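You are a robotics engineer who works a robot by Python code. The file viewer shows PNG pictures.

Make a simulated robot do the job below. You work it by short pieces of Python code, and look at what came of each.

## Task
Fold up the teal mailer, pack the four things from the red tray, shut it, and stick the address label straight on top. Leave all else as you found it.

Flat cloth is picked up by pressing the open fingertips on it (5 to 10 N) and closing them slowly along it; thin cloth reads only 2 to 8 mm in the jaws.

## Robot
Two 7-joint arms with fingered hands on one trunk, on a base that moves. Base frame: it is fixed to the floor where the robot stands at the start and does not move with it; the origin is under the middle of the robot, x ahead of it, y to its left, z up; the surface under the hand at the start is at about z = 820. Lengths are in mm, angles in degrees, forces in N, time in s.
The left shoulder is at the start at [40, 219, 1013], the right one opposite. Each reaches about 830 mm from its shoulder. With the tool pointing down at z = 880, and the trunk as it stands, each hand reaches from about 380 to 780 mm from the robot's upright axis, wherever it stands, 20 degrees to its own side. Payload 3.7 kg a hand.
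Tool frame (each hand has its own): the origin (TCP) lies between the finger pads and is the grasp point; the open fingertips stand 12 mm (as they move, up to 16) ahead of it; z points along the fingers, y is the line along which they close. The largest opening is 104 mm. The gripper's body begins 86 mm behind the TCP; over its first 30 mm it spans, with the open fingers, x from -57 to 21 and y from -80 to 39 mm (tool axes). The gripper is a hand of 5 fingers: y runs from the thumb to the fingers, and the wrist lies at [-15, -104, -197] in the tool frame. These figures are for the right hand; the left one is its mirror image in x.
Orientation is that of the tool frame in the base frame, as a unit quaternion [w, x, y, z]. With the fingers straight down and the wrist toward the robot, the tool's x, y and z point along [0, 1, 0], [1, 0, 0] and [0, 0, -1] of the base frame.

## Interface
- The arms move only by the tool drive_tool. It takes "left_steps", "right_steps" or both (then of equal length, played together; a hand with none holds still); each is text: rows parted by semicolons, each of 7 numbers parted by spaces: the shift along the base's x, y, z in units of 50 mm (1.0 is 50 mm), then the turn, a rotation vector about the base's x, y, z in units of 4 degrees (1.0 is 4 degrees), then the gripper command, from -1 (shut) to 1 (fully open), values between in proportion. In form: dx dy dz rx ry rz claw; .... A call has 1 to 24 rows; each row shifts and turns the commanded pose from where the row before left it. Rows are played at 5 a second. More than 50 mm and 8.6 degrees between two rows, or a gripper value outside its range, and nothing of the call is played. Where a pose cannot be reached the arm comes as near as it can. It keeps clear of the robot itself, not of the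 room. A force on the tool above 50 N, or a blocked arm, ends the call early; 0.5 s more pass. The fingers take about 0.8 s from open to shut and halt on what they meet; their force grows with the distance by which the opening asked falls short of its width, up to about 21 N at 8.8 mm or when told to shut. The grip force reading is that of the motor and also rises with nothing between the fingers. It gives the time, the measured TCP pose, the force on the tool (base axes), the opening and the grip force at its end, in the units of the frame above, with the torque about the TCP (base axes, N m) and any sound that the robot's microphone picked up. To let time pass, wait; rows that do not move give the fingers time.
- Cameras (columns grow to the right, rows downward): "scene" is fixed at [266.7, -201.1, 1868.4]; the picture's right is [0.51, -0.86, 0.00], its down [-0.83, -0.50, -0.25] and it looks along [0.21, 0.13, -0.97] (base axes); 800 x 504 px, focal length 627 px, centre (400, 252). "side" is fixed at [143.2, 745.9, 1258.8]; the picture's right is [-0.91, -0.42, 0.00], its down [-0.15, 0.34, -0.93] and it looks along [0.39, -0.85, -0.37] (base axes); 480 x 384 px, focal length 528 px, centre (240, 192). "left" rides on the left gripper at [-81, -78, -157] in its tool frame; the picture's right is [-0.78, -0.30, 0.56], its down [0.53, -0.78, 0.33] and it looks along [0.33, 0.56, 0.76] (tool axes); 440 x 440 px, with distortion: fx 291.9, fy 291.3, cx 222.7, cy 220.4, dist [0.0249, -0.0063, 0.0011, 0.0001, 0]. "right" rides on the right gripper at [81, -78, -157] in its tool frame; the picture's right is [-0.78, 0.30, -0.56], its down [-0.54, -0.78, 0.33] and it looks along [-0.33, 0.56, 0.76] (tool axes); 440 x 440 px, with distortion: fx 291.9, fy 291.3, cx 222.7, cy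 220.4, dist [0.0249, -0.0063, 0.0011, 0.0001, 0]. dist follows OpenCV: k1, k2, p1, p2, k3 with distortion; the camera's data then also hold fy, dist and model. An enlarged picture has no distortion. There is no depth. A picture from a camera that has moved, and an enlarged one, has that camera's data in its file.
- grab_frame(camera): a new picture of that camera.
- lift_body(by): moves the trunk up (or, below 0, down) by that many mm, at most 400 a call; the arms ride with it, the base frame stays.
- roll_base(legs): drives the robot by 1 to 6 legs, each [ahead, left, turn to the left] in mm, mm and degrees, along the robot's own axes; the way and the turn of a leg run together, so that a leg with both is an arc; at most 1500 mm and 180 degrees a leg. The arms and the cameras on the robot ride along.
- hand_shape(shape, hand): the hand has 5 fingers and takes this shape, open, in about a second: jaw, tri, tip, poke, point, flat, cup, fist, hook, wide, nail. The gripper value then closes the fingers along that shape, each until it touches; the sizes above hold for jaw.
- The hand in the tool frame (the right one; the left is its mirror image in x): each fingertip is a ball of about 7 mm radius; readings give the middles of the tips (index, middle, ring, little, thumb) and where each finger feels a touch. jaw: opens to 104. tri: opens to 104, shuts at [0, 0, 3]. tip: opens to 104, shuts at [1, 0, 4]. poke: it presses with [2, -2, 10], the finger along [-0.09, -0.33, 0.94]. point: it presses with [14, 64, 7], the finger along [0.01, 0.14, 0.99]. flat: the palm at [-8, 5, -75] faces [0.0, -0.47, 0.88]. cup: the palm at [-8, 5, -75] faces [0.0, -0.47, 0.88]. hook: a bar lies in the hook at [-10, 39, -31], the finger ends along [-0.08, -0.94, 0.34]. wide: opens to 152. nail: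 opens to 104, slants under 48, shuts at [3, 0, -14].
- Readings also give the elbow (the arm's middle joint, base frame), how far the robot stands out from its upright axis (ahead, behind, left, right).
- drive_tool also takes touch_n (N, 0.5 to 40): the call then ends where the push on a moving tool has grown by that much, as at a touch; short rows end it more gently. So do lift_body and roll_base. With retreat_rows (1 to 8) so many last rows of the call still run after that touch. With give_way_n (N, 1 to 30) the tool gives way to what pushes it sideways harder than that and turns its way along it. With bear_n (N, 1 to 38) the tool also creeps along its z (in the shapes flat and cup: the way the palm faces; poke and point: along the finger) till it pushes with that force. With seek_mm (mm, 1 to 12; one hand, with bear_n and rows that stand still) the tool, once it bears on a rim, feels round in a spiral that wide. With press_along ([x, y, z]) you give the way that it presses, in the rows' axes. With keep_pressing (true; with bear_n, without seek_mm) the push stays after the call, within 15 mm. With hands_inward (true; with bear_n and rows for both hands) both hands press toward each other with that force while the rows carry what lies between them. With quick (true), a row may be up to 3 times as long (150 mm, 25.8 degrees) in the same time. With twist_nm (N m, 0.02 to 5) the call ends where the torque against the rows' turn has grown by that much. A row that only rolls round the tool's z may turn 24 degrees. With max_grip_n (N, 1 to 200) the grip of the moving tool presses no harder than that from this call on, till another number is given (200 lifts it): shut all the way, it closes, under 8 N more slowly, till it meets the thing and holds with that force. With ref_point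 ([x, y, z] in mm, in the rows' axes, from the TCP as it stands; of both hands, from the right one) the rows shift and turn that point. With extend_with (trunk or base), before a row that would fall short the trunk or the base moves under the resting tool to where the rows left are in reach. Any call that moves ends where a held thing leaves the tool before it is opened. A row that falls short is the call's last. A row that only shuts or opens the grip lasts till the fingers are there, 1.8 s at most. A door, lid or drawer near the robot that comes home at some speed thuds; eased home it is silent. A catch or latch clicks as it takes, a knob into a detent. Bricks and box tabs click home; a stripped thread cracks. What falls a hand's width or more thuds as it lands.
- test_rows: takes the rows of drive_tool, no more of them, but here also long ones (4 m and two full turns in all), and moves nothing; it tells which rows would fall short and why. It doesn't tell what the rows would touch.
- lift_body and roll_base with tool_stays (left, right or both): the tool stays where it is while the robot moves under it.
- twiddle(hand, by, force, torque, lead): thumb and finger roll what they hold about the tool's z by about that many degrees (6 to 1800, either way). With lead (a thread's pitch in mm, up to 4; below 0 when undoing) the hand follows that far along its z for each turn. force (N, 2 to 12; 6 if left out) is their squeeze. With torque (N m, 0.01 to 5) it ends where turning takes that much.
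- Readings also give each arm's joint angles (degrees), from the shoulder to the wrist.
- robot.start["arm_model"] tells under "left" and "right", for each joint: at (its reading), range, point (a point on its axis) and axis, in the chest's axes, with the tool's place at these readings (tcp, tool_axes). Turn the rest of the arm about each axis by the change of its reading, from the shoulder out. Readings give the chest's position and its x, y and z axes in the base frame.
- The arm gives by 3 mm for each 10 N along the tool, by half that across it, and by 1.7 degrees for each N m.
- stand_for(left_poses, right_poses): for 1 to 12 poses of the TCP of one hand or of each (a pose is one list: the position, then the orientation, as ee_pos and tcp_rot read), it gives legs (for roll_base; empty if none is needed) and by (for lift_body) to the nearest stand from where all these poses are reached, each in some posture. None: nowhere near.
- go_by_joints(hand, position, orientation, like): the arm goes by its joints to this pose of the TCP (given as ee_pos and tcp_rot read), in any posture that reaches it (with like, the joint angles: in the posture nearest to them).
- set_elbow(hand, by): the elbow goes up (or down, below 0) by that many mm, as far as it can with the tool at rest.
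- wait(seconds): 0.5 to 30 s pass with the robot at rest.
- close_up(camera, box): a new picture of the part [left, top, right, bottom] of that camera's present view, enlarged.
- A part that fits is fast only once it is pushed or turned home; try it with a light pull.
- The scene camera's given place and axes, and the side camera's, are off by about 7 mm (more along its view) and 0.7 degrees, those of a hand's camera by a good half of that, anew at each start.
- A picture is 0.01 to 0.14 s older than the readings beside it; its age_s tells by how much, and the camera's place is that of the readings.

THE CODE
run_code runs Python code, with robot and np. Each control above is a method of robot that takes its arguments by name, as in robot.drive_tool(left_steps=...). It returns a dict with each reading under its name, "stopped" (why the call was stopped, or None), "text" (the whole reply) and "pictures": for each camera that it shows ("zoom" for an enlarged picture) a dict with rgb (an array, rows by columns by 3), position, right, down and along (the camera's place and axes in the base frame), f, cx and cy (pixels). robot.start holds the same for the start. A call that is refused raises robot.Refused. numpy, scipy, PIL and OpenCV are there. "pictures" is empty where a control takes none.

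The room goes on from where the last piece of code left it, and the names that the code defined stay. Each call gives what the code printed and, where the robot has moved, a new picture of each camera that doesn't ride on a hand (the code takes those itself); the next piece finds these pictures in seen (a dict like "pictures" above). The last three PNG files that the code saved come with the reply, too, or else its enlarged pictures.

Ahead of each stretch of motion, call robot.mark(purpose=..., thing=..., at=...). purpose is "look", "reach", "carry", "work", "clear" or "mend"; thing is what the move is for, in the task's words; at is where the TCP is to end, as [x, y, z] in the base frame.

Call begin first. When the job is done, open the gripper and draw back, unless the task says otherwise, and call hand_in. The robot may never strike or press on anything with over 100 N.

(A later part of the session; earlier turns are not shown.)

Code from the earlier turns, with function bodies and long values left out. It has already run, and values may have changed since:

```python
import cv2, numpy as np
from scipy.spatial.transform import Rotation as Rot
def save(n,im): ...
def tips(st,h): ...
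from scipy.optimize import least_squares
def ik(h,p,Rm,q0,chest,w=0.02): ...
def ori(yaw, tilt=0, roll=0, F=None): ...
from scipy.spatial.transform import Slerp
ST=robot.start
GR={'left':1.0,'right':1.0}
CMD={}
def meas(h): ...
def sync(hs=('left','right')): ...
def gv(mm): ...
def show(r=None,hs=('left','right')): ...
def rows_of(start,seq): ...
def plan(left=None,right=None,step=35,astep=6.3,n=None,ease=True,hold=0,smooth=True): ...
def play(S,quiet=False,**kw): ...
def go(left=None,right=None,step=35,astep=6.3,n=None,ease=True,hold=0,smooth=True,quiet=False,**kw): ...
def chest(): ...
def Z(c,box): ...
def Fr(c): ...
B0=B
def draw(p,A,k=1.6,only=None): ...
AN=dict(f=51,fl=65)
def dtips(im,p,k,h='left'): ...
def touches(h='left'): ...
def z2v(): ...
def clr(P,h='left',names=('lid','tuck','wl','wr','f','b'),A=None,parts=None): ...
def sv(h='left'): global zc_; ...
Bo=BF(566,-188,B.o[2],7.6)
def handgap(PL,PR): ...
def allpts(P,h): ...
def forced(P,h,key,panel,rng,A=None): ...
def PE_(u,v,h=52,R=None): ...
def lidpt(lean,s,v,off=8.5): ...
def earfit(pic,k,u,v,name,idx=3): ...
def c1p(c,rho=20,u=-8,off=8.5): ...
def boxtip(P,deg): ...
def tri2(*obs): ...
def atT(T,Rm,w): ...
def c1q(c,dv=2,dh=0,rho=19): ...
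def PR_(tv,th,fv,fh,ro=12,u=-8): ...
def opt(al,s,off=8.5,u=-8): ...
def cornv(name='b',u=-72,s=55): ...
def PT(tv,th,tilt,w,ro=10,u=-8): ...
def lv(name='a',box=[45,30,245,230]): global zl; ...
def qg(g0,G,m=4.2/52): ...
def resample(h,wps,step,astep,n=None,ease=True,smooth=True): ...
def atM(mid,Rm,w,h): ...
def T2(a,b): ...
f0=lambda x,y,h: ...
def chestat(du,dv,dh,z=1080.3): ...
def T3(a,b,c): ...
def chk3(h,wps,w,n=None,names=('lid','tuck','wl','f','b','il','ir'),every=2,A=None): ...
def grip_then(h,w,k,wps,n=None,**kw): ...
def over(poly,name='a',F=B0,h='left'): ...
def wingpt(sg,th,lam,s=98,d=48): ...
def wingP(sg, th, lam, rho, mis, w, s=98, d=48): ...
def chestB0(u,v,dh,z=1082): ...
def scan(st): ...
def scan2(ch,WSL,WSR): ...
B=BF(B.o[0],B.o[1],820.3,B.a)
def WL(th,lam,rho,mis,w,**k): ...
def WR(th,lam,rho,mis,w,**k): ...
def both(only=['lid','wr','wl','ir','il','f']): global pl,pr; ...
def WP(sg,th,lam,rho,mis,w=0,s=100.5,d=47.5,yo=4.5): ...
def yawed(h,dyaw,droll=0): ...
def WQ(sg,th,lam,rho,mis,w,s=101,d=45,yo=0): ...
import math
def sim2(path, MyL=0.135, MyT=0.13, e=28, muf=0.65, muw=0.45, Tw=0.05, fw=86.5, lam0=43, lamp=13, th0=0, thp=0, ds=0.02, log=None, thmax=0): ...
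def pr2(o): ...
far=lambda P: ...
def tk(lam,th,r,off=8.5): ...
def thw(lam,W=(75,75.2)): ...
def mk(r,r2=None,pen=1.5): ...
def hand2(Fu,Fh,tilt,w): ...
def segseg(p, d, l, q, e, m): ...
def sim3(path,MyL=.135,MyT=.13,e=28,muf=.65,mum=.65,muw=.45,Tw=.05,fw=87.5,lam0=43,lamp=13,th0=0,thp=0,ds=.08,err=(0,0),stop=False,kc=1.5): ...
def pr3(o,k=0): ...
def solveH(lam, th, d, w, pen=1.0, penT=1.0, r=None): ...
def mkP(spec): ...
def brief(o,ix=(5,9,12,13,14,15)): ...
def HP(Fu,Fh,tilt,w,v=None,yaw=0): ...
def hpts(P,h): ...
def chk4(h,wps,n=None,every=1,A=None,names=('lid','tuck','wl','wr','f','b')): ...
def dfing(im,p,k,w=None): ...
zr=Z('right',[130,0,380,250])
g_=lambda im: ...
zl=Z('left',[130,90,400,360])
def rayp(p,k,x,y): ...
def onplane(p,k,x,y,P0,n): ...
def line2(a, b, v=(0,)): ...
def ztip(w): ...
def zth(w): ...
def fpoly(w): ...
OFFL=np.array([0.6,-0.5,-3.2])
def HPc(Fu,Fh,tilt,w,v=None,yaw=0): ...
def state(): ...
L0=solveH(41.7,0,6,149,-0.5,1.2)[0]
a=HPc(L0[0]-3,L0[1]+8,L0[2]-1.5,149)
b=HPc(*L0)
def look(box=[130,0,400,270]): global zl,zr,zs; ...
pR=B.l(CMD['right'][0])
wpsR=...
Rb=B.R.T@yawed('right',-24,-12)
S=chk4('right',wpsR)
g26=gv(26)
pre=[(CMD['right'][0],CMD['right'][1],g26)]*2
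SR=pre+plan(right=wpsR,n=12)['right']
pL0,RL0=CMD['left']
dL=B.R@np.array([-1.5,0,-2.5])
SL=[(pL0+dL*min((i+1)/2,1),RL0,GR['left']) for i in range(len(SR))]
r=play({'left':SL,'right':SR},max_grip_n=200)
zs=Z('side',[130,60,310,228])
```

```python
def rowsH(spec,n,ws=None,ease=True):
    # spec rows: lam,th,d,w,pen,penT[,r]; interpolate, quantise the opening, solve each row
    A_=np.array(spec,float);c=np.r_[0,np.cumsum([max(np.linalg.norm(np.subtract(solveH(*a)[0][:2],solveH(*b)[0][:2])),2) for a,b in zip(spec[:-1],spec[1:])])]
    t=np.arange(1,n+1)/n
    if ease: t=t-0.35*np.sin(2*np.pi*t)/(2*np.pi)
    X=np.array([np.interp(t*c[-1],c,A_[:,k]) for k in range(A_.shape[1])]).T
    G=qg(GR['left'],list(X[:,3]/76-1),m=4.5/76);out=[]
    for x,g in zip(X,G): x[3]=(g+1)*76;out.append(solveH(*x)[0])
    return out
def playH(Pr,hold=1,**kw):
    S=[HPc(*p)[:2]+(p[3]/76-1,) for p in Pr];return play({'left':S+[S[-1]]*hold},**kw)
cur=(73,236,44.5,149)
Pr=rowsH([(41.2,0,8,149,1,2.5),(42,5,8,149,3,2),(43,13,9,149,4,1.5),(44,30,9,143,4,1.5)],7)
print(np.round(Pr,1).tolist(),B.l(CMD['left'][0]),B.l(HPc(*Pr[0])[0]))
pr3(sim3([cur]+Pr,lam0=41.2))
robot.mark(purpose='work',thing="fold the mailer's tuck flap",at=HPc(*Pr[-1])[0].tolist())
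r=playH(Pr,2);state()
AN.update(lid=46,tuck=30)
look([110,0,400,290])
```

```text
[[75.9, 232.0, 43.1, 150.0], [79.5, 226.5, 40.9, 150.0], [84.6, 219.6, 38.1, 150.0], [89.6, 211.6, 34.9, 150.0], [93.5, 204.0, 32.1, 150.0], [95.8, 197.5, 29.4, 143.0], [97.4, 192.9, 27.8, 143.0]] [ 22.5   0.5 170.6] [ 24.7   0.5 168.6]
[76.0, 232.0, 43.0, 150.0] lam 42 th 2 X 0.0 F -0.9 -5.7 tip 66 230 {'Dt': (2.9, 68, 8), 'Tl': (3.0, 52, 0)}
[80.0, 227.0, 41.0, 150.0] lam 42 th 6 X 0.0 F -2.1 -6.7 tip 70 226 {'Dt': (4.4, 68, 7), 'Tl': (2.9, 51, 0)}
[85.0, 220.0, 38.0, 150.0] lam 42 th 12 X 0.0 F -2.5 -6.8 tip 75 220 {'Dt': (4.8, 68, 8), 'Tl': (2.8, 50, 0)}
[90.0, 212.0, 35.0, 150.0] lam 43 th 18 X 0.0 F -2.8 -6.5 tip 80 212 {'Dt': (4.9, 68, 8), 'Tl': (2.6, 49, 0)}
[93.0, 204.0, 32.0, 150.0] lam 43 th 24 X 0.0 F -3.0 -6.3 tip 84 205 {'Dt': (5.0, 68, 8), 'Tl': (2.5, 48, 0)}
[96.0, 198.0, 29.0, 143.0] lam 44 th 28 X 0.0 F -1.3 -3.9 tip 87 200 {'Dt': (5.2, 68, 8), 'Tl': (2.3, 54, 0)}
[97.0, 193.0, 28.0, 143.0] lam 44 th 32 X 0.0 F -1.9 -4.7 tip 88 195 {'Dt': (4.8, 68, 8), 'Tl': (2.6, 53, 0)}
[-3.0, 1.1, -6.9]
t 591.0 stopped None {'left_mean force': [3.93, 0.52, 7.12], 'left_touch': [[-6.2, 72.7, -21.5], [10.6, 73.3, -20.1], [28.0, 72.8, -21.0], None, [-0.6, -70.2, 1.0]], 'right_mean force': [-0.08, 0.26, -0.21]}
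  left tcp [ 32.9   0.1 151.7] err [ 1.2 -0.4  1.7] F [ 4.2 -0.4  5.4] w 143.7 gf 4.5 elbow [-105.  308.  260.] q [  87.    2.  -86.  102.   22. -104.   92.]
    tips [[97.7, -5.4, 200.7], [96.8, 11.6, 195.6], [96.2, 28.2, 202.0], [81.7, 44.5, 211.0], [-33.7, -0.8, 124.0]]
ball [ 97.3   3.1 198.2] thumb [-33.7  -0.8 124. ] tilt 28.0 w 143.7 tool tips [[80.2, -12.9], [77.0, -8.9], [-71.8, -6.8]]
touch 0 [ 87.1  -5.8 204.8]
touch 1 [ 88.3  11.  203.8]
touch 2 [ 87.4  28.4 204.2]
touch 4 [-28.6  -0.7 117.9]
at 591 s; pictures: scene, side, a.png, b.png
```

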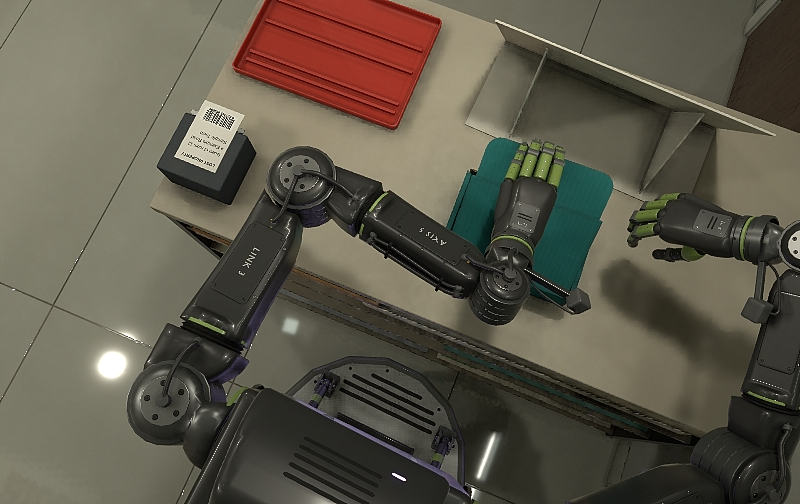

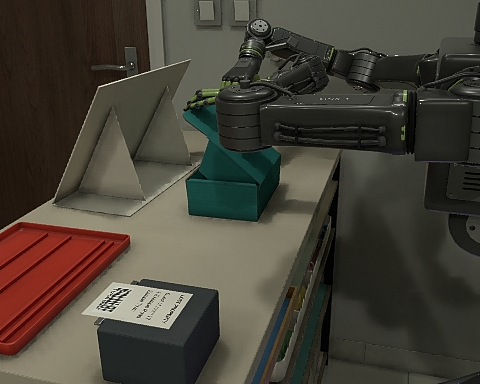

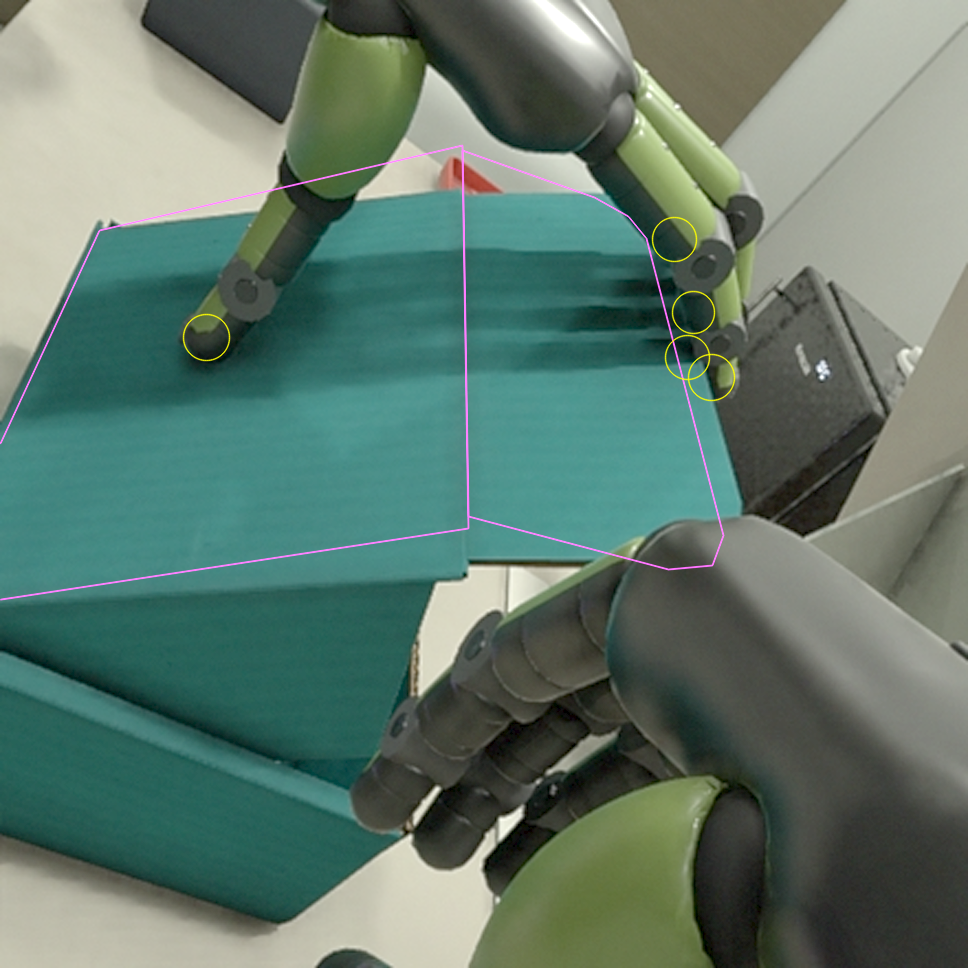

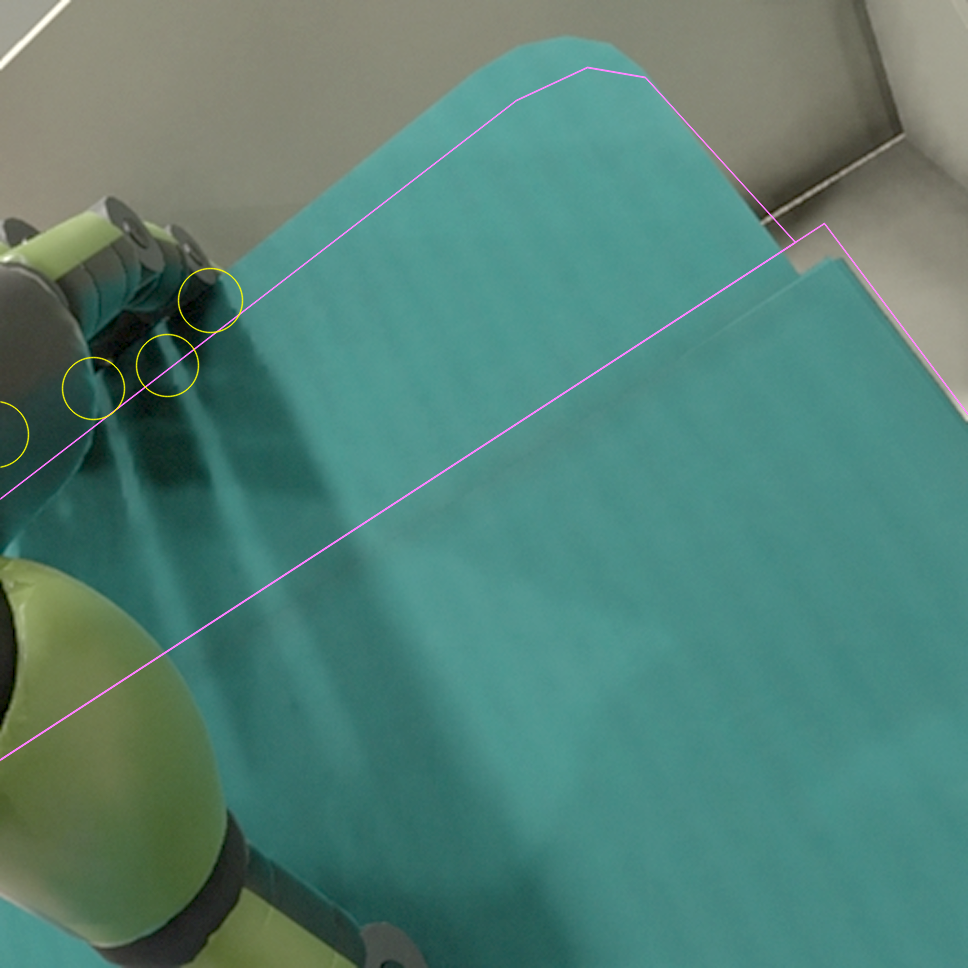

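```python
def lt(p,k,pts,lam0=50,th0=20):
    pass
def fitlt(obs,quiet=False):
    # obs: (pic,k,kind,x,y): kind 'K' point on the crease top line, 'E' on the tuck edge top line, 'L'/'R' side edges of lid, 'l'/'r' of tuck
    def res(x):
        r=[]
        for p,k,kind,u,v in obs:
            o,d=rayp(p,k,u,v);o=B.l(o);d=d@B.R
            K=tk(x[0],0,0,1.5)+[x[2],0];K2=tk(x[0],x[1],0,1.5)+[x[2],0];E=tk(x[0],x[1],68.3,1.5)+[x[2],0];H_=tk(x[0],0,-140,1.5)+[x[2],0]
            f=lambda q,vv:np.array([q[0],vv,q[1]])
            a,b={'K':(f((K+K2)/2,-100),f((K+K2)/2,100)),'E':(f(E,-80),f(E,80)),'L':(f(H_,103),f(K,103)),'R':(f(H_,-103),f(K,-103)),'l':(f(K2,98.5),f(E,98.5)),'r':(f(K2,-98.5),f(E,-98.5))}[kind]
            n=np.cross(d,b-a);r.append((a-o)@n/np.linalg.norm(n))
        return np.r_[r,.3*(x[2]+1)]
    s=least_squares(res,[AN['lid']-2,AN['tuck'],-1]);AN['lid']=s.x[0]+2;AN['tuck']=s.x[1]
    print('lam %.1f th %.1f du %.1f'%tuple(s.x),s.fun.round(1),'tip',tk(s.x[0],s.x[1],68.3,0).round(1));return s.x
fitlt([(zl,2.2,'K',400,530),(zl,2.2,'K',790,282),(zl,2.2,'E',260,245),(zl,2.2,'E',460,85),(zr,2.2,'E',738,490),(zr,2.2,'E',715,410),(zr,2.2,'L',440,192),(zr,2.2,'l',570,194),(zr,2.2,'r',600,559),(zr,2.2,'R',440,570)])
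print(ST['left_fingertips'],ST['left_grasp_force']);print(r['text'][:1500])
```

```text
lam 50.5 th 6.2 du -1.1 [-0.3 -0.2 -0.4 -0.6  0.7  0.7 -1.4 -0.9  1.1  1.3 -0. ] tip [ 90.9 203.8]
[[-5.8, 80.2, -12.9], [11.3, 77.0, -8.9], [27.8, 79.5, -14.9], [44.1, 71.0, -29.7], [-0.8, -71.8, -6.8]] 4.5
time: 591.0
left_ee_pos: [633.4, -232.4, 972.0]
left_tcp_rot: [0.158, 0.625, 0.743, 0.183]
left_contact_force: [4.2, 0.3, 5.4]
left_mean force: [3.93, 0.52, 7.12]
left_torque: [-0.03, 0.03, 0.0]
left_gripper_width: 143.7
left_grasp_force: 4.5
left_shape: wide
left_fingertips: [[-5.8, 80.2, -12.9], [11.3, 77.0, -8.9], [27.8, 79.5, -14.9], [44.1, 71.0, -29.7], [-0.8, -71.8, -6.8]]
left_touch: [[-6.2, 72.7, -21.5], [10.6, 73.3, -20.1], [28.0, 72.8, -21.0], -, [-0.6, -70.2, 1.0]]
left_joint angles: [87.0, 2.2, -86.4, 101.5, 22.4, -103.9, 92.5]
left_elbow: [445.3, 47.4, 1080.3]
right_ee_pos: [656.3, -413.3, 967.2]
right_tcp_rot: [-0.034, 0.006, 0.996, 0.086]
right_contact_force: [-0.3, -1.4, 0.0]
right_mean force: [-0.08, 0.26, -0.21]
right_torque: [0.0, 0.01, -0.02]
right_gripper_width: 26.6
right_grasp_force: 0.0
right_shape: jaw
right_fingertips: [[5.6, 20.2, 4.2], [-11.3, 20.1, 4.5], [-28.2, 19.8, 1.1], [-42.3, 23.1, -13.4], [-0.2, -21.2, 2.7]]
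right_joint angles: [76.7, 48.3, -54.3, 67.1, 116.0, -93.1, -60.7]
right_elbow: [410.8, -615.9, 1054.0]
left joints allow a turn about the tool's z of: [210.0, -90.0]
trunk travel left (down, up): [-329.0, 142.0]
robot x, y, heading: [109.7, -193.2, 5.2]
stands out: [595.0, 383.0, 276.0, 522.0]
chest position: [112.0, -199.6, 1094.3]
chest axes: [[0.9957, 0.0929, -0.0026], [-0.0929, 0.9957, 0.0018], [0.0027, -0.0016, 1.0]]
stops so far: 1
at 591 s; pictures: none, as the robot has not moved
```

```python
TH=[-71.8,-6.8]
def hand2(Fu,Fh,tilt,w):
    c,s=math.cos(math.radians(tilt)),math.sin(math.radians(tilt));P=np.vstack([fpoly(w),TH if TH else [-(w/2+7),zth(w)],[0,0]]);P=P-P[3]
    return np.c_[Fu+P[:,0]*c+P[:,1]*s,Fh+P[:,0]*s-P[:,1]*c]
now=solveH(50.5,6.2,9,137,4,0);print(now,hand2(*now[0]).round(1).tolist(),B.l(meas('left')[0]))
spec=[(50.5,6.2,9,137,4,0),(50.5,15,9,137,4.3,0),(50.5,30,9,137,4,0),(50.5,45,9,137,2.6,0),(50.5,60,9,137,2,0),(50.5,76,9,137,1.6,0)]
P=mkP(spec);print(np.round(P,1).tolist())
for kw in({},dict(MyT=.18,MyL=.19),dict(muf=.45),dict(err=(0,3)),dict(err=(0,-2))):
    pr3(sim3([P[0]]+[(p[0],p[1]-1,p[2],p[3]) for p in P[1:]],lam0=50.5,lamp=22.5,th0=6.2,kc=1.2,**kw))
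```

```text
((np.float64(99.69592798710578), np.float64(199.73952698879222), np.float64(29.573238658186085), 137), 67) [[18.7, 235.0], [66.0, 226.7], [87.9, 212.6], [99.7, 199.7], [-28.4, 126.0], [37.4, 155.5]] [ 32.9   0.1 151.7]
[67, 66, 63, 59, 51, 39]
[[99.7, 199.7, 29.6, 137.0], [104.2, 189.8, 25.4, 137.0], [109.0, 172.1, 18.6, 137.0], [110.3, 154.2, 12.4, 137.0], [106.3, 136.5, 7.5, 137.0], [97.4, 119.5, 4.0, 137.0]]
[104.0, 189.0, 25.0, 137.0] lam 51 th 16 X -0.9 F -3.5 -4.5 tip 96 193 {'Dt': (4.8, 68, 9), 'Tl': (1.4, 66, 0)}
[109.0, 171.0, 19.0, 137.0] lam 52 th 26 X -3.0 F -3.2 -3.7 tip 103 177 {'Dt': (4.2, 68, 10), 'Tl': (0.9, 65, 0)}
[110.0, 153.0, 12.0, 137.0] lam 55 th 32 X -7.6 F -2.7 -2.5 tip 108 160 {'Dt': (3.4, 68, 10), 'Tl': (0.3, 64, 0)}
[106.0, 135.0, 7.0, 137.0] lam 55 th 48 X -8.8 F -3.1 -4.0 tip 107 143 {'Dt': (3.5, 68, 10), 'Tl': (2.2, 57, 0)}
[97.0, 119.0, 4.0, 137.0] lam 54 th 65 X -8.9 F -3.3 -5.5 tip 98 126 {'Dt': (3.5, 68, 9), 'Tl': (4.3, 45, 0)}
[-3.6, 0.0, -5.5]
[104.0, 189.0, 25.0, 137.0] lam 51 th 15 X -0.8 F -3.6 -4.9 tip 96 194 {'Dt': (5.0, 68, 9), 'Tl': (1.2, 66, 0)}
[109.0, 171.0, 19.0, 137.0] lam 54 th 22 X -4.4 F -3.0 -3.2 tip 104 177 {'Dt': (4.2, 68, 10), 'Tl': (0.1, 66, 0)}
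[110.0, 153.0, 12.0, 137.0] lam 59 th 21 X -11.8 F -2.9 -2.7 tip 113 160 {'Dt': (3.7, 68, 10)}
[106.0, 135.0, 7.0, 137.0] lam 65 th 19 X -22.5 F -2.8 -2.3 tip 120 143 {'Dt': (3.4, 68, 10)}
[97.0, 119.0, 4.0, 137.0] lam 71 th 17 X -36.3 F -2.8 -2.3 tip 125 126 {'Dt': (3.5, 68, 10), 'Tl': (0.4, 67, 0)}
[-3.6, 0.0, -5.0]
[104.0, 189.0, 25.0, 137.0] lam 51 th 16 X -0.9 F -3.4 -4.5 tip 96 193 {'Dt': (4.8, 68, 9), 'Tl': (1.4, 66, 0)}
[109.0, 171.0, 19.0, 137.0] lam 52 th 28 X -2.1 F -3.2 -3.8 tip 102 177 {'Dt': (4.4, 68, 10), 'Tl': (1.0, 64, 0)}
[110.0, 153.0, 12.0, 137.0] lam 52 th 41 X -2.9 F -2.4 -3.2 tip 104 160 {'Dt': (3.2, 68, 10), 'Tl': (1.2, 61, 0)}
[106.0, 135.0, 7.0, 137.0] lam 52 th 56 X -2.9 F -2.0 -3.2 tip 100 143 {'Dt': (2.8, 68, 10), 'Tl': (1.8, 53, 0)}
[97.0, 119.0, 4.0, 137.0] lam 51 th 73 X -2.9 F -1.7 -3.4 tip 91 127 {'Dt': (2.5, 68, 10), 'Tl': (2.4, 40, 0)}
[-3.5, 0.0, -4.6]
[104.0, 189.0, 25.0, 137.0] lam 50 th 16 X 0.0 F -2.5 -2.4 tip 95 194 {'Dt': (3.4, 68, 7)}
[109.0, 171.0, 19.0, 137.0] lam 51 th 28 X -0.8 F -2.6 -2.6 tip 101 178 {'Dt': (3.6, 68, 8)}
[110.0, 153.0, 12.0, 137.0] lam 51 th 43 X -0.8 F -1.9 -1.9 tip 102 161 {'Dt': (2.6, 68, 8)}
[106.0, 135.0, 7.0, 137.0] lam 51 th 58 X -0.8 F -1.8 -1.6 tip 98 144 {'Dt': (2.2, 68, 8)}
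[97.0, 119.0, 4.0, 137.0] lam 50 th 74 X -0.8 F -1.7 -1.3 tip 89 128 {'Dt': (2.1, 68, 9)}
[-2.8, 0.0, -2.6]
[104.0, 189.0, 25.0, 137.0] lam 51 th 15 X -1.1 F -4.1 -6.3 tip 96 192 {'Mt': (0.6, 68, 0), 'Dt': (6.1, 68, 10), 'Tl': (2.9, 65, 0)}
[109.0, 171.0, 19.0, 137.0] lam 53 th 24 X -4.1 F -3.6 -4.6 tip 104 176 {'Mt': (0.6, 68, 0), 'Dt': (5.1, 68, 10), 'Tl': (1.9, 64, 0)}
[110.0, 153.0, 12.0, 137.0] lam 57 th 28 X -9.8 F -3.0 -3.0 tip 111 159 {'Mt': (0.5, 68, 0), 'Dt': (4.3, 68, 11), 'Tl': (1.0, 65, 0)}
[106.0, 135.0, 7.0, 137.0] lam 63 th 27 X -19.5 F -3.0 -2.9 tip 118 142 {'Mt': (0.6, 68, 0), 'Dt': (4.4, 68, 11), 'Tl': (1.4, 64, 0)}
[97.0, 119.0, 4.0, 137.0] lam 70 th 21 X -33.9 F -3.3 -3.7 tip 125 125 {'Mt': (0.6, 68, 0), 'Dt': (5.5, 68, 10), 'Tl': (3.0, 64, 0)}
[-4.2, 0.0, -6.4]
at 591 s; pictures: none, as the robot has not moved
```

```python
def rpts(Rm,w):
    F=fpoly(w);pts=[]
    for x,dz,dy in((6,0,0),(-11,0,0),(-28,-3,0),(-43,-18,2)):
        for a,b,r_ in((F[0],F[1],9),(F[1],F[2],8.5),(F[2],F[3],7)):
            for t in(.5,1): q=a+(b-a)*t;pts.append((x,q[0]+dy,q[1]+dz*(q[1]+78)/80,r_))
    pts+=[(-45,18,-78,13),(-38,-5,-92,18)]
    pts=np.array(pts);return pts[:,:3]@(B.R.T@Rm).T,pts[:,3]
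q0=np.array(ST['right_joint angles'])
for yaw,tilt,roll in[(30,20,0),(45,10,0),(45,25,0),(45,40,0),(60,10,0),(60,25,0),(60,40,0),(60,25,10),(75,25,10),(75,25,-10),(90,-2,0)]:
    Rm=ori(yaw,tilt,roll);X,rr=rpts(Rm,26);hh=22-(X[:,2]-rr).min();m=X[:,2]+hh<75;i=np.argmax(np.where(m,X[:,0]+rr,-1e3))
    t=np.array([-75-X[i,0]-rr[i],-15-X[i,1],hh]);q=q0.copy()
    for f in np.linspace(0,1,8)[1:]:
        q,e_,pts=ik('right',CMD['right'][0]*(1-f)+B.w(t)*f,Slerp([0,1],Rot.from_matrix([CMD['right'][1],Rm]))(f).as_matrix(),q,chest())
    PL=(CMD['left'][0],CMD['left'][1],140)
    print((yaw,tilt,roll),t.round(0),'contact',i,(X[i]+t).round(0),'elb',B0.l(pts[3]).round(0),'wr',B.l(pts[5]).round(0),q.round(0).astype(int).tolist(),'e%.0f'%e_,handgap(PL,(B.w(t),Rm,26)),clr((B.w(t),Rm,26),'right',names=('lid','b','or'))[0])
print(B.l(chest()[0]))
```

```text
(30, 20, 0) [-126.   10.   26.] contact 20 [-84. -15.  71.] elb [-375. -424.   78.] wr [-239.  -92.  172.] [23, 49, -44, 142, 26, -63, 36] e19 (41, 'thumb', 'fing') (3, 'fing', 'b')
(45, 10, 0) [-136.   -7.   30.] contact 20 [-84. -15.  70.] elb [-346. -466.  166.] wr [-222. -115.  206.] [47, 61, -60, 141, 50, -57, 29] e0 (40, 'thumb', 'fing') (3, 'fing', 'lid')
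(45, 25, 0) [-129.    1.   24.] contact 21 [-84. -15.  61.] elb [-404. -472.  137.] wr [-244. -136.  159.] [23, 63, -47, 141, 36, -38, 26] e0 (43, 'thumb', 'fing') (3, 'fing', 'b')
(45, 40, 0) [-121.    8.   19.] contact 21 [-84. -15.  60.] elb [-475. -439.   75.] wr [-257. -149.  103.] [-5, 53, -25, 136, 43, -22, 1] e0 (50, 'thumb', 'fing') (-3, 'thumb', 'table')
(60, 10, 0) [-137.  -21.   30.] contact 20 [-84. -15.  70.] elb [-357. -478.  188.] wr [-192. -147.  206.] [50, 65, -61, 134, 73, -48, 0] e0 (40, 'thumb', 'fing') (3, 'fing', 'b')
(60, 25, 0) [-131.  -11.   24.] contact 21 [-84. -15.  61.] elb [-394. -488.  184.] wr [-207. -173.  159.] [38, 70, -59, 133, 77, -26, -14] e0 (43, 'thumb', 'fing') (2, 'fing', 'b')
(60, 40, 0) [-126.   -3.   19.] contact 21 [-84. -15.  60.] elb [-421. -484.  158.] wr [-216. -189.  103.] [20, 69, -50, 128, 123, -12, -68] e0 (49, 'thumb', 'fing') (-3, 'thumb', 'table')
(60, 25, 10) [-137.   -7.   27.] contact 20 [-84. -15.  65.] elb [-388. -488.  188.] wr [-193. -181.  156.] [41, 70, -62, 130, 94, -27, -19] e0 (45, 'thumb', 'fing') (0, 'fing', 'b')
(75, 25, 10) [-137.  -21.   27.] contact 20 [-84. -15.  65.] elb [-374. -479.  174.] wr [-147. -203.  156.] [41, 66, -56, 119, 119, -44, -49] e0 (44, 'thumb', 'fing') (-1, 'fing', 'b')
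(75, 25, -10) [-124.  -26.   25.] contact 21 [-84. -15.  69.] elb [-390. -487.  185.] wr [-178. -195.  161.] [39, 70, -56, 126, 107, -33, -56] e0 (42, 'thumb', 'fing') (1, 'fing', 'b')
(90, -2, 0) [-126.  -54.   34.] contact 20 [-84. -15.  67.] elb [-307. -454.  192.] wr [-111. -152.  235.] [61, 57, -62, 118, 99, -72, -39] e0 (1, 'cam', 'wrist') (0, 'fing', 'b')
[-475.3  121.1  274. ]
at 591 s; pictures: none, as the robot has not moved
```

```python
TH=[-71.8,-6.8]
PLs=[(CMD['left'][0],CMD['left'][1],140)]+[HP(*p)[:2]+(140,) for p in P[1::2]]
for yaw,tilt,roll,vc in[(80,5,0,-15),(80,10,0,-15),(90,10,0,-15),(90,18,0,-10),(100,12,0,-10),(100,20,0,0),(90,10,-12,-15),(90,10,12,-15),(80,12,10,0),(90,15,10,0)]:
    Rm=ori(yaw,tilt,roll);X,rr=rpts(Rm,26);hh=16-(X[:,2]-rr).min();m=X[:,2]+hh<75;i=np.argmax(np.where(m,X[:,0]+rr,-1e3))
    t=np.array([-75-X[i,0]-rr[i],vc-X[i,1],hh]);q=q0.copy()
    for f in np.linspace(0,1,8)[1:]:
        q,e_,pts=ik('right',CMD['right'][0]*(1-f)+B.w(t)*f,Slerp([0,1],Rot.from_matrix([CMD['right'][1],Rm]))(f).as_matrix(),q,chest())
    print((yaw,tilt,roll),t.round(0),'contact',i,(X[i]+t).round(0),'elb',B0.l(pts[3]).round(0),Bo.l(pts[3]).round(0)[1],q.round(0).astype(int).tolist(),'e%.0f'%e_,[handgap(PL,(B.w(t),Rm,26))[0] for PL in PLs],clr((B.w(t),Rm,26),'right',names=('lid','b','or'))[:2])
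print('elbow now',B0.l(ST['right_elbow']).round(0),Bo.l(ST['right_elbow']).round(0))
```

```text
(80, 5, 0) [-133.  -45.   26.] contact 19 [-84. -15.  73.] elb [-338. -470.  190.] -450.0 [55, 62, -61, 123, 97, -59, -33] e0 [27, 33, 41, 25] [(0, 'fing', 'b'), (0, 'fing', 'lid')]
(80, 10, 0) [-132.  -41.   24.] contact 19 [-84. -15.  74.] elb [-349. -474.  187.] -454.0 [52, 64, -60, 122, 101, -55, -39] e0 [42, 47, 43, 27] [(1, 'fing', 'b'), (1, 'fing', 'lid')]
(90, 10, 0) [-127.  -49.   24.] contact 19 [-84. -15.  74.] elb [-334. -465.  180.] -445.0 [53, 60, -59, 116, 109, -63, -52] e0 [40, 45, 41, 26] [(1, 'fing', 'b'), (1, 'fing', 'lid')]
(90, 18, 0) [-126.  -36.   21.] contact 20 [-84. -10.  65.] elb [-344. -465.  168.] -445.0 [47, 60, -56, 114, 115, -59, -60] e0 [39, 45, 40, 24] [(0, 'fing', 'b'), (1, 'fing', 'lid')]
(100, 12, 0) [-121.  -36.   23.] contact 23 [-82. -10.  42.] elb [-309. -446.  166.] -426.0 [54, 54, -58, 109, 113, -71, -61] e0 [29, 35, 30, 14] [(0, 'fing', 'b'), (1, 'fing', 'lid')]
(100, 20, 0) [-122.  -31.   20.] contact 21 [-84.   0.  55.] elb [-320. -447.  154.] -427.0 [49, 55, -56, 106, 120, -69, -69] e0 [32, 39, 33, 16] [(0, 'fing', 'b'), (1, 'fing', 'lid')]
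(90, 10, -12) [-120.  -35.   25.] contact 23 [-82. -15.  51.] elb [-346. -471.  180.] -451.0 [50, 63, -58, 123, 99, -54, -53] e0 [38, 44, 42, 24] [(0, 'fing', 'b'), (5, 'fing', 'lid')]
(90, 10, 12) [-136.  -49.   27.] contact 19 [-84. -15.  67.] elb [-317. -454.  175.] -434.0 [55, 57, -60, 109, 115, -71, -48] e0 [39, 44, 40, 24] [(-3, 'fing', 'b'), (-2, 'fing', 'lid')]
(80, 12, 10) [-140.  -23.   25.] contact 19 [-84.   0.  68.] elb [-333. -463.  176.] -443.0 [52, 60, -61, 118, 108, -58, -36] e0 [35, 42, 36, 18] [(-2, 'fing', 'b'), (-2, 'fing', 'lid')]
(90, 15, 10) [-136.  -29.   24.] contact 19 [-84.   0.  68.] elb [-321. -453.  166.] -433.0 [52, 57, -59, 111, 116, -66, -50] e0 [34, 40, 35, 17] [(-2, 'fing', 'b'), (-2, 'fing', 'lid')]
elbow now [-256. -424.  236.] [-210. -404.  236.]
at 591 s; pictures: none, as the robot has not moved
```

```python
Rs_=ori(92,14,-9);X,rr=rpts(Rs_,26);print([(i,(X[i]).round(0).tolist()) for i in np.argsort(-(X[:,0]+rr))[:5]],(X[:,2]-rr).min())
lt_=np.array(ST['right_fingertips'])@(B.R.T@Rs_).T;print(lt_.round(1))
tS=np.array([-74.6-7-lt_[3,0]-.8,-34,27]);print(tS,tS+lt_[3])
wpsR=[(B.w([-70,-182,115]),ori(86,12,-2)),(B.w([-134,-120,58]),ori(90,14,-7)),(B.w([-134,-52,32]),Rs_),(B.w(tS),Rs_)]
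S=chk4('right',wpsR,names=('lid','b','or','wr'))
print(robot.test_rows(right_steps=';'.join(rows_of(CMD['right'],S[:24])))['text'][:300])
```

```text
[(np.int64(23), [39.0, 20.0, 26.0]), (np.int64(21), [37.0, 29.0, 38.0]), (np.int64(24), [32.0, -0.0, 86.0]), (np.int64(22), [38.0, 24.0, 32.0]), (np.int64(20), [35.0, 30.0, 48.0])] -7.288950365760415
[[ -6.4  20.4  -0.1]
 [ 10.4  21.    2.3]
 [ 26.6  20.4   8.1]
 [ 38.2  20.5  25. ]
 [  2.1 -19.9  -7.6]]
[-120.6  -34.    27. ] [-82.4 -13.5  52. ]
0 [   2. -186.  144.] 26 [(45, 'fing', 'lid'), (46, 'fing', 'wr')] (225, 'tuck') 113 elb [-276. -443.  229.] [74, 53, -53, 74, 118, -91, -61] e0
1 [ -22. -187.  136.] 26 [(49, 'fing', 'lid'), (49, 'fing', 'wr')] (228, 'lid') 99 elb [-299. -458.  224.] [70, 57, -52, 81, 120, -89, -62] e0
2 [ -46. -186.  127.] 26 [(51, 'fing', 'lid'), (51, 'fing', 'wr')] (229, 'lid') 87 elb [-324. -472.  221.] [66, 62, -51, 88, 122, -86, -64] e0
3 [ -71. -182.  115.] 26 [(50, 'fing', 'lid'), (50, 'fing', 'wr')] (229, 'lid') 81 elb [-350. -483.  221.] [62, 67, -50, 95, 124, -82, -66] e0
4 [ -96. -170.   98.] 26 [(36, 'fing', 'or'), (38, 'fing', 'b')] (223, 'lid') 79 elb [-376. -493.  224.] [57, 72, -50, 102, 126, -76, -69] e0
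5 [-119. -148.   78.] 26 [(17, 'fing', 'or'), (18, 'fing', 'b')] (207, 'lid') 75 elb [-394. -498.  226.] [53, 75, -51, 110, 126, -69, -71] e0
6 [-133. -124.   61.] 26 [(10, 'fing', 'b'), (11, 'fing', 'lid')] (187, 'lid') 78 elb [-399. -499.  223.] [50, 76, -53, 115, 125, -63, -72] e0
7 [-136. -100.   48.] 26 [(14, 'fing', 'b'), (14, 'fing', 'lid')] (164, 'lid') 73 elb [-391. -495.  214.] [49, 74, -54, 118, 121, -60, -70] e0
8 [-136.  -74.   39.] 26 [(14, 'fing', 'b'), (16, 'fing', 'lid')] (141, 'lid') 61 elb [-377. -489.  202.] [49, 70, -56, 120, 116, -57, -66] e0
9 [-134.  -51.   32.] 26 [(13, 'fing', 'b'), (14, 'fing', 'lid')] (122, 'lid') 51 elb [-363. -481.  191.] [49, 66, -58, 121, 112, -55, -63] e0
10 [-121.  -34.   27.] 26 [(-1, 'fing', 'b'), (3, 'fing', 'lid')] (102, 'lid') 37 elb [-344. -470.  180.] [51, 62, -59, 119, 109, -55, -60] e0
every row is in reach
right fingertips at the last pose, as now bent (base frame): [[477.0, -273.0, 847.0], [494.0, -270.0, 849.0], [510.0, -267.0, 855.0], [521.0, -266.0, 871.0], [492.0, -311.0, 839.0]]
at 591 s; pictures: scene, side
```

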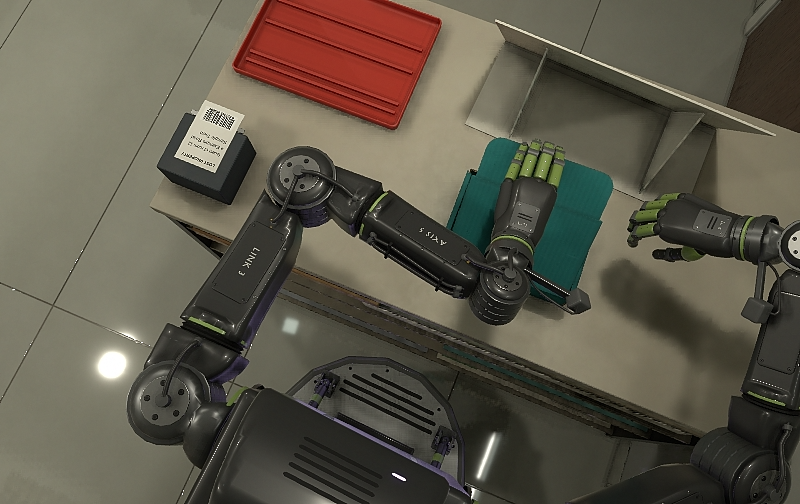

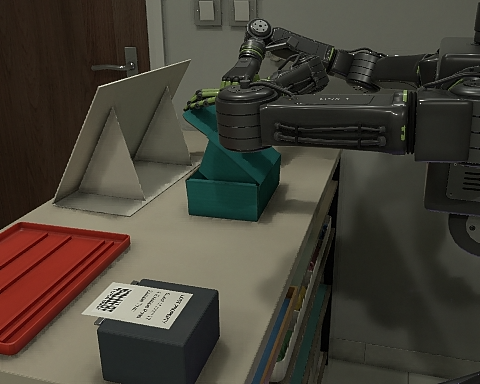

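```python
wpsR=[(B.w([-60,-158,125]),ori(88,4,-2)),(B.w([-124,-108,76]),ori(94,4,-5)),(B.w([-133,-58,38]),ori(94,10,-8)),(B.w(tS),Rs_)]
S=chk4('right',wpsR,names=('lid','b','or','wr'))
```

```text
0 [   3. -177.  146.] 26 [(36, 'fing', 'lid'), (37, 'fing', 'wr')] (215, 'tuck') 106 elb [-271. -440.  231.] [75, 52, -54, 75, 116, -91, -59] e0
1 [ -21. -171.  140.] 26 [(32, 'fing', 'lid'), (32, 'fing', 'wr')] (212, 'lid') 83 elb [-289. -452.  228.] [72, 55, -54, 83, 117, -89, -59] e0
2 [ -46. -163.  131.] 26 [(28, 'fing', 'lid'), (28, 'fing', 'wr')] (204, 'lid') 62 elb [-306. -463.  226.] [70, 59, -53, 92, 116, -87, -58] e0
3 [ -72. -153.  119.] 26 [(25, 'fing', 'lid'), (25, 'fing', 'wr')] (198, 'lid') 48 elb [-325. -473.  225.] [67, 63, -53, 100, 116, -84, -58] e0
4 [ -98. -136.  103.] 26 [(15, 'fing', 'lid'), (15, 'fing', 'wr')] (189, 'lid') 47 elb [-343. -481.  222.] [64, 66, -54, 108, 116, -79, -58] e0
5 [-119. -116.   84.] 26 [(12, 'fing', 'b'), (12, 'fing', 'lid')] (175, 'lid') 38 elb [-352. -484.  218.] [61, 67, -55, 114, 114, -75, -58] e0
6 [-129.  -96.   65.] 26 [(8, 'fing', 'b'), (8, 'fing', 'lid')] (158, 'lid') 39 elb [-356. -484.  211.] [57, 67, -56, 118, 113, -69, -58] e0
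7 [-134.  -73.   47.] 26 [(12, 'fing', 'b'), (13, 'fing', 'lid')] (139, 'lid') 42 elb [-356. -481.  201.] [54, 67, -57, 120, 111, -64, -59] e0
8 [-131.  -52.   35.] 26 [(10, 'fing', 'b'), (12, 'fing', 'lid')] (121, 'lid') 44 elb [-352. -476.  190.] [52, 65, -58, 120, 109, -59, -59] e0
9 [-121.  -34.   27.] 26 [(-1, 'fing', 'b'), (3, 'fing', 'lid')] (102, 'lid') 37 elb [-344. -469.  178.] [50, 62, -58, 119, 108, -56, -60] e0
at 591 s; pictures: none, as the robot has not moved
```

```python
robot.mark(purpose='reach',thing="steady the mailer's back wall",at=B.w(tS).tolist())
r=go(right=wpsR,n=12,hold=2);show(r,['left']);touches('right');print(B0.l(ST['right_elbow']))
def look2():
    global zr,zl,zs
    zr=Fr('right');save('a',dtips(g_(draw(zr,AN,2.2,only=['lid','tuck','b'])),zr,2.2,'right'))
    zl=Z('left',[60,40,440,420]);save('b',dtips(g_(draw(zl,AN,2.2,only=['lid','tuck'])),zl,2.2))
    zs=Z('side',[130,75,310,219]);save('c',np.clip(dtips(draw(zs,AN,2.4,only=['lid','tuck','f']),zs,2.4)*1.4,0,255))
look2()
```

```text
t 592.0 stopped stopped in row 3 (left hand): the held thing left the tool; the commanded pose is now the measured one {'left_touch': [[-6.7, 71.3, -22.0], None, None, None, None]}
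  right tcp [  -4.5 -175.1  143.3] err [0. 0. 0.] F [-0.3  0.1 -0.7] w 26.6 gf 0.0 elbow [-273. -354.  223.] q [ 74.  53. -53.  78. 116. -92. -58.]
    tips [[-7.3, -153.9, 142.2], [9.4, -156.2, 141.3], [26.1, -159.3, 144.1], [40.7, -160.0, 158.5], [-7.2, -195.5, 137.6]]
t 592.0 stopped stopped in row 3 (left hand): the held thing left the tool; the commanded pose is now the measured one {'left_touch': [[-6.7, 71.3, -22.0], None, None, None, None]}
  left tcp [ 32.7   0.3 149.8] err [ 0.9 -0.2 -0.2] F [ 1.1 -0.3  3.3] w 144.1 gf 0.1 elbow [-105.  307.  254.] q [  88.    2.  -86.  102.   23. -104.   92.]
    tips [[96.3, -5.8, 196.7], [97.2, 11.4, 194.7], [97.3, 28.2, 197.6], [82.6, 45.9, 214.6], [-42.9, 0.2, 121.4]]
[-276.8 -438.2  224.6]
at 592 s; pictures: scene, side, a.png, b.png, c.png
```

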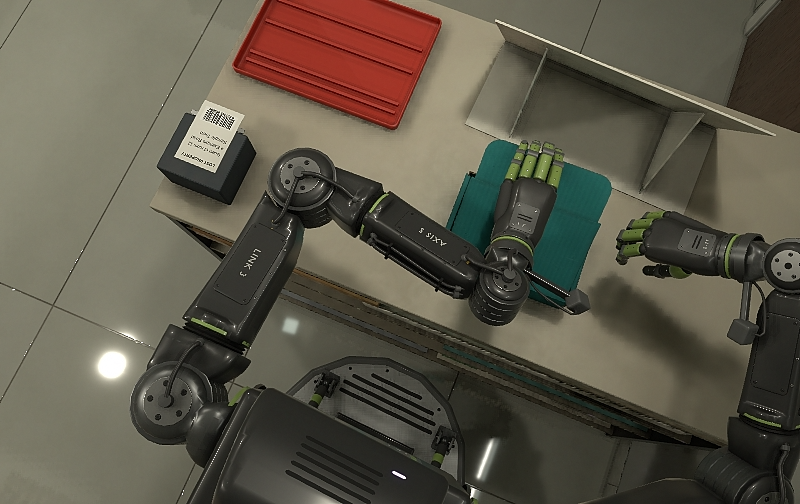

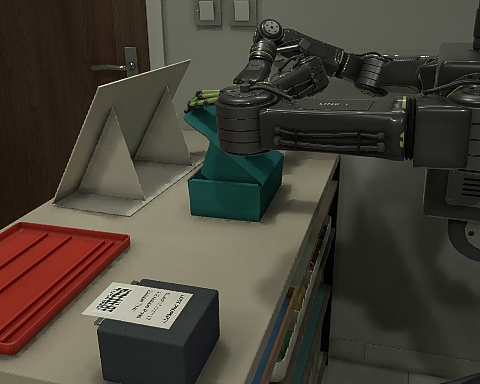

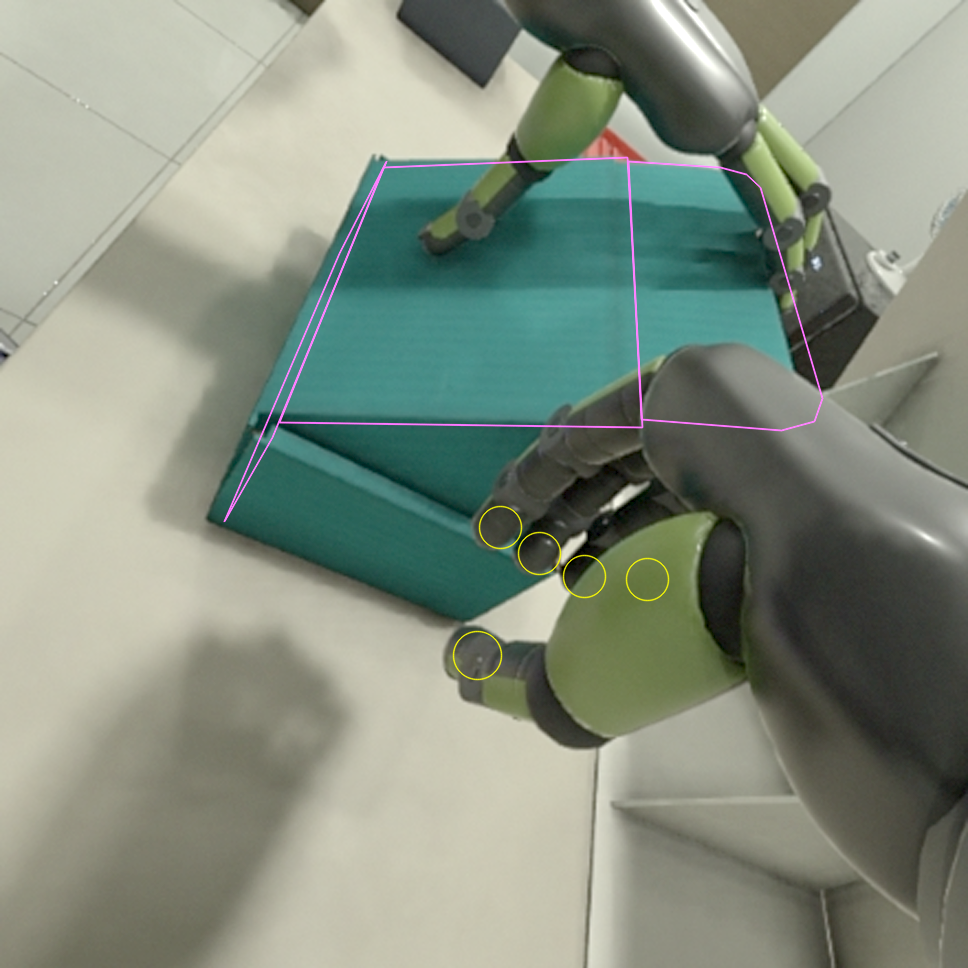

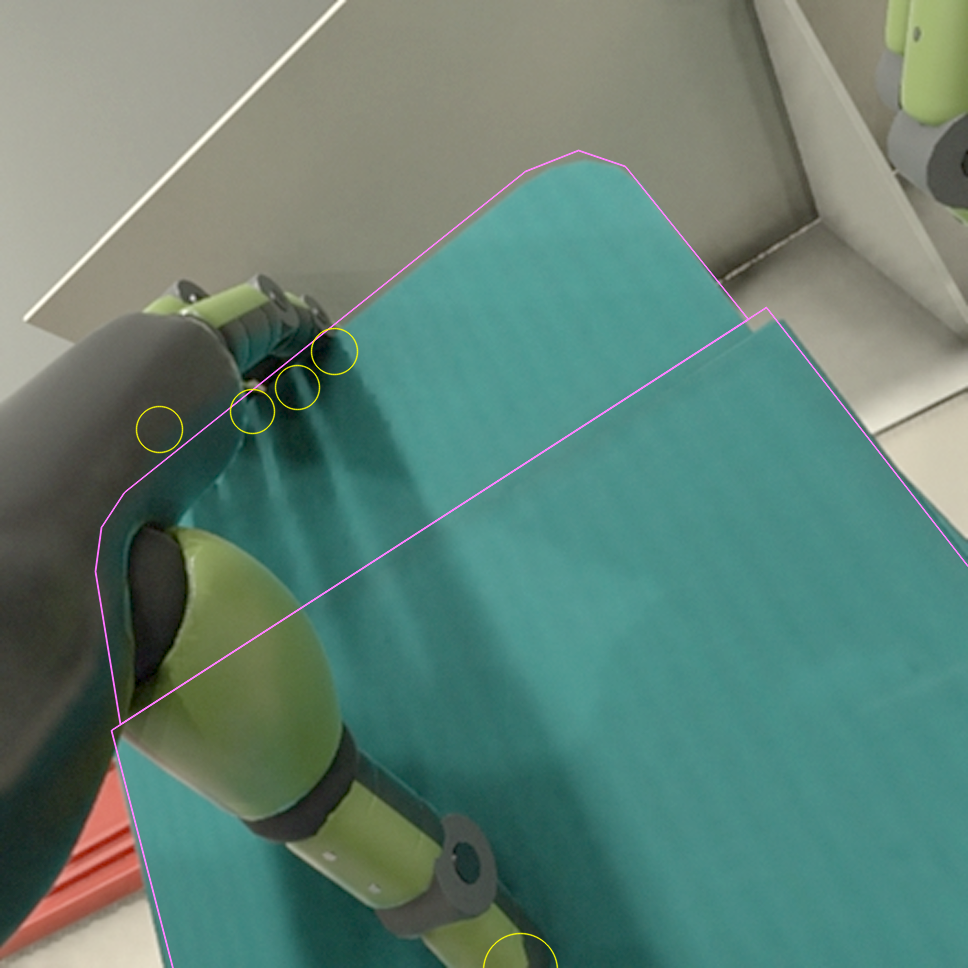

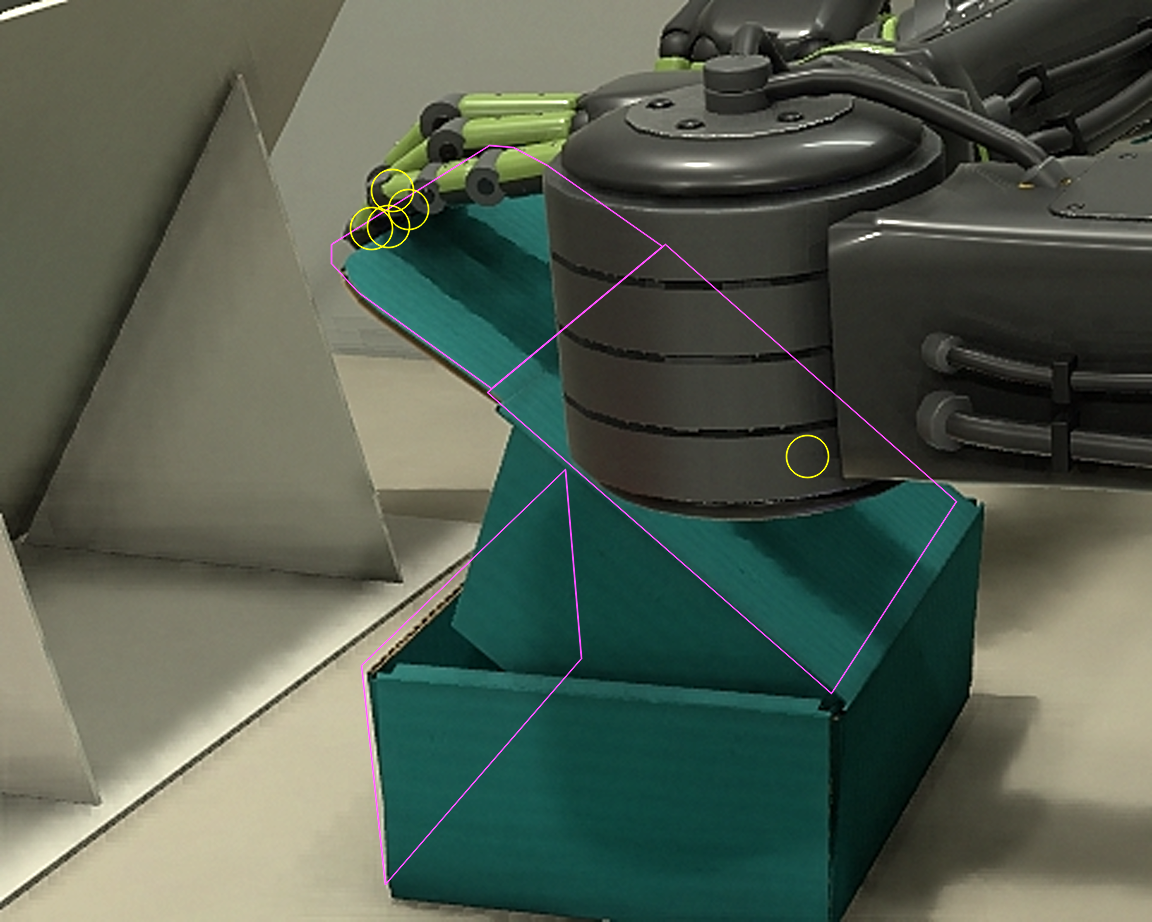

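```python
print(r['text'][-300:])
sync(['left'])
zr2=Z('right',[70,40,330,300]);save('a',g_(draw(zr2,AN,2.2,only=['lid','b','or'])))
sv('left')
```

```text
3.2, 5.2]
stands out: [594.0, 387.0, 276.0, 538.0]
chest position: [113.4, -198.8, 1085.0]
chest axes: [[0.9957, 0.0928, -0.0031], [-0.0928, 0.9957, 0.0017], [0.0032, -0.0014, 1.0]]
stops so far: 1
stopped in row 3 (left hand): the held thing left the tool; the commanded pose is now the measured one
at 592 s; pictures: a.png, c.png
```

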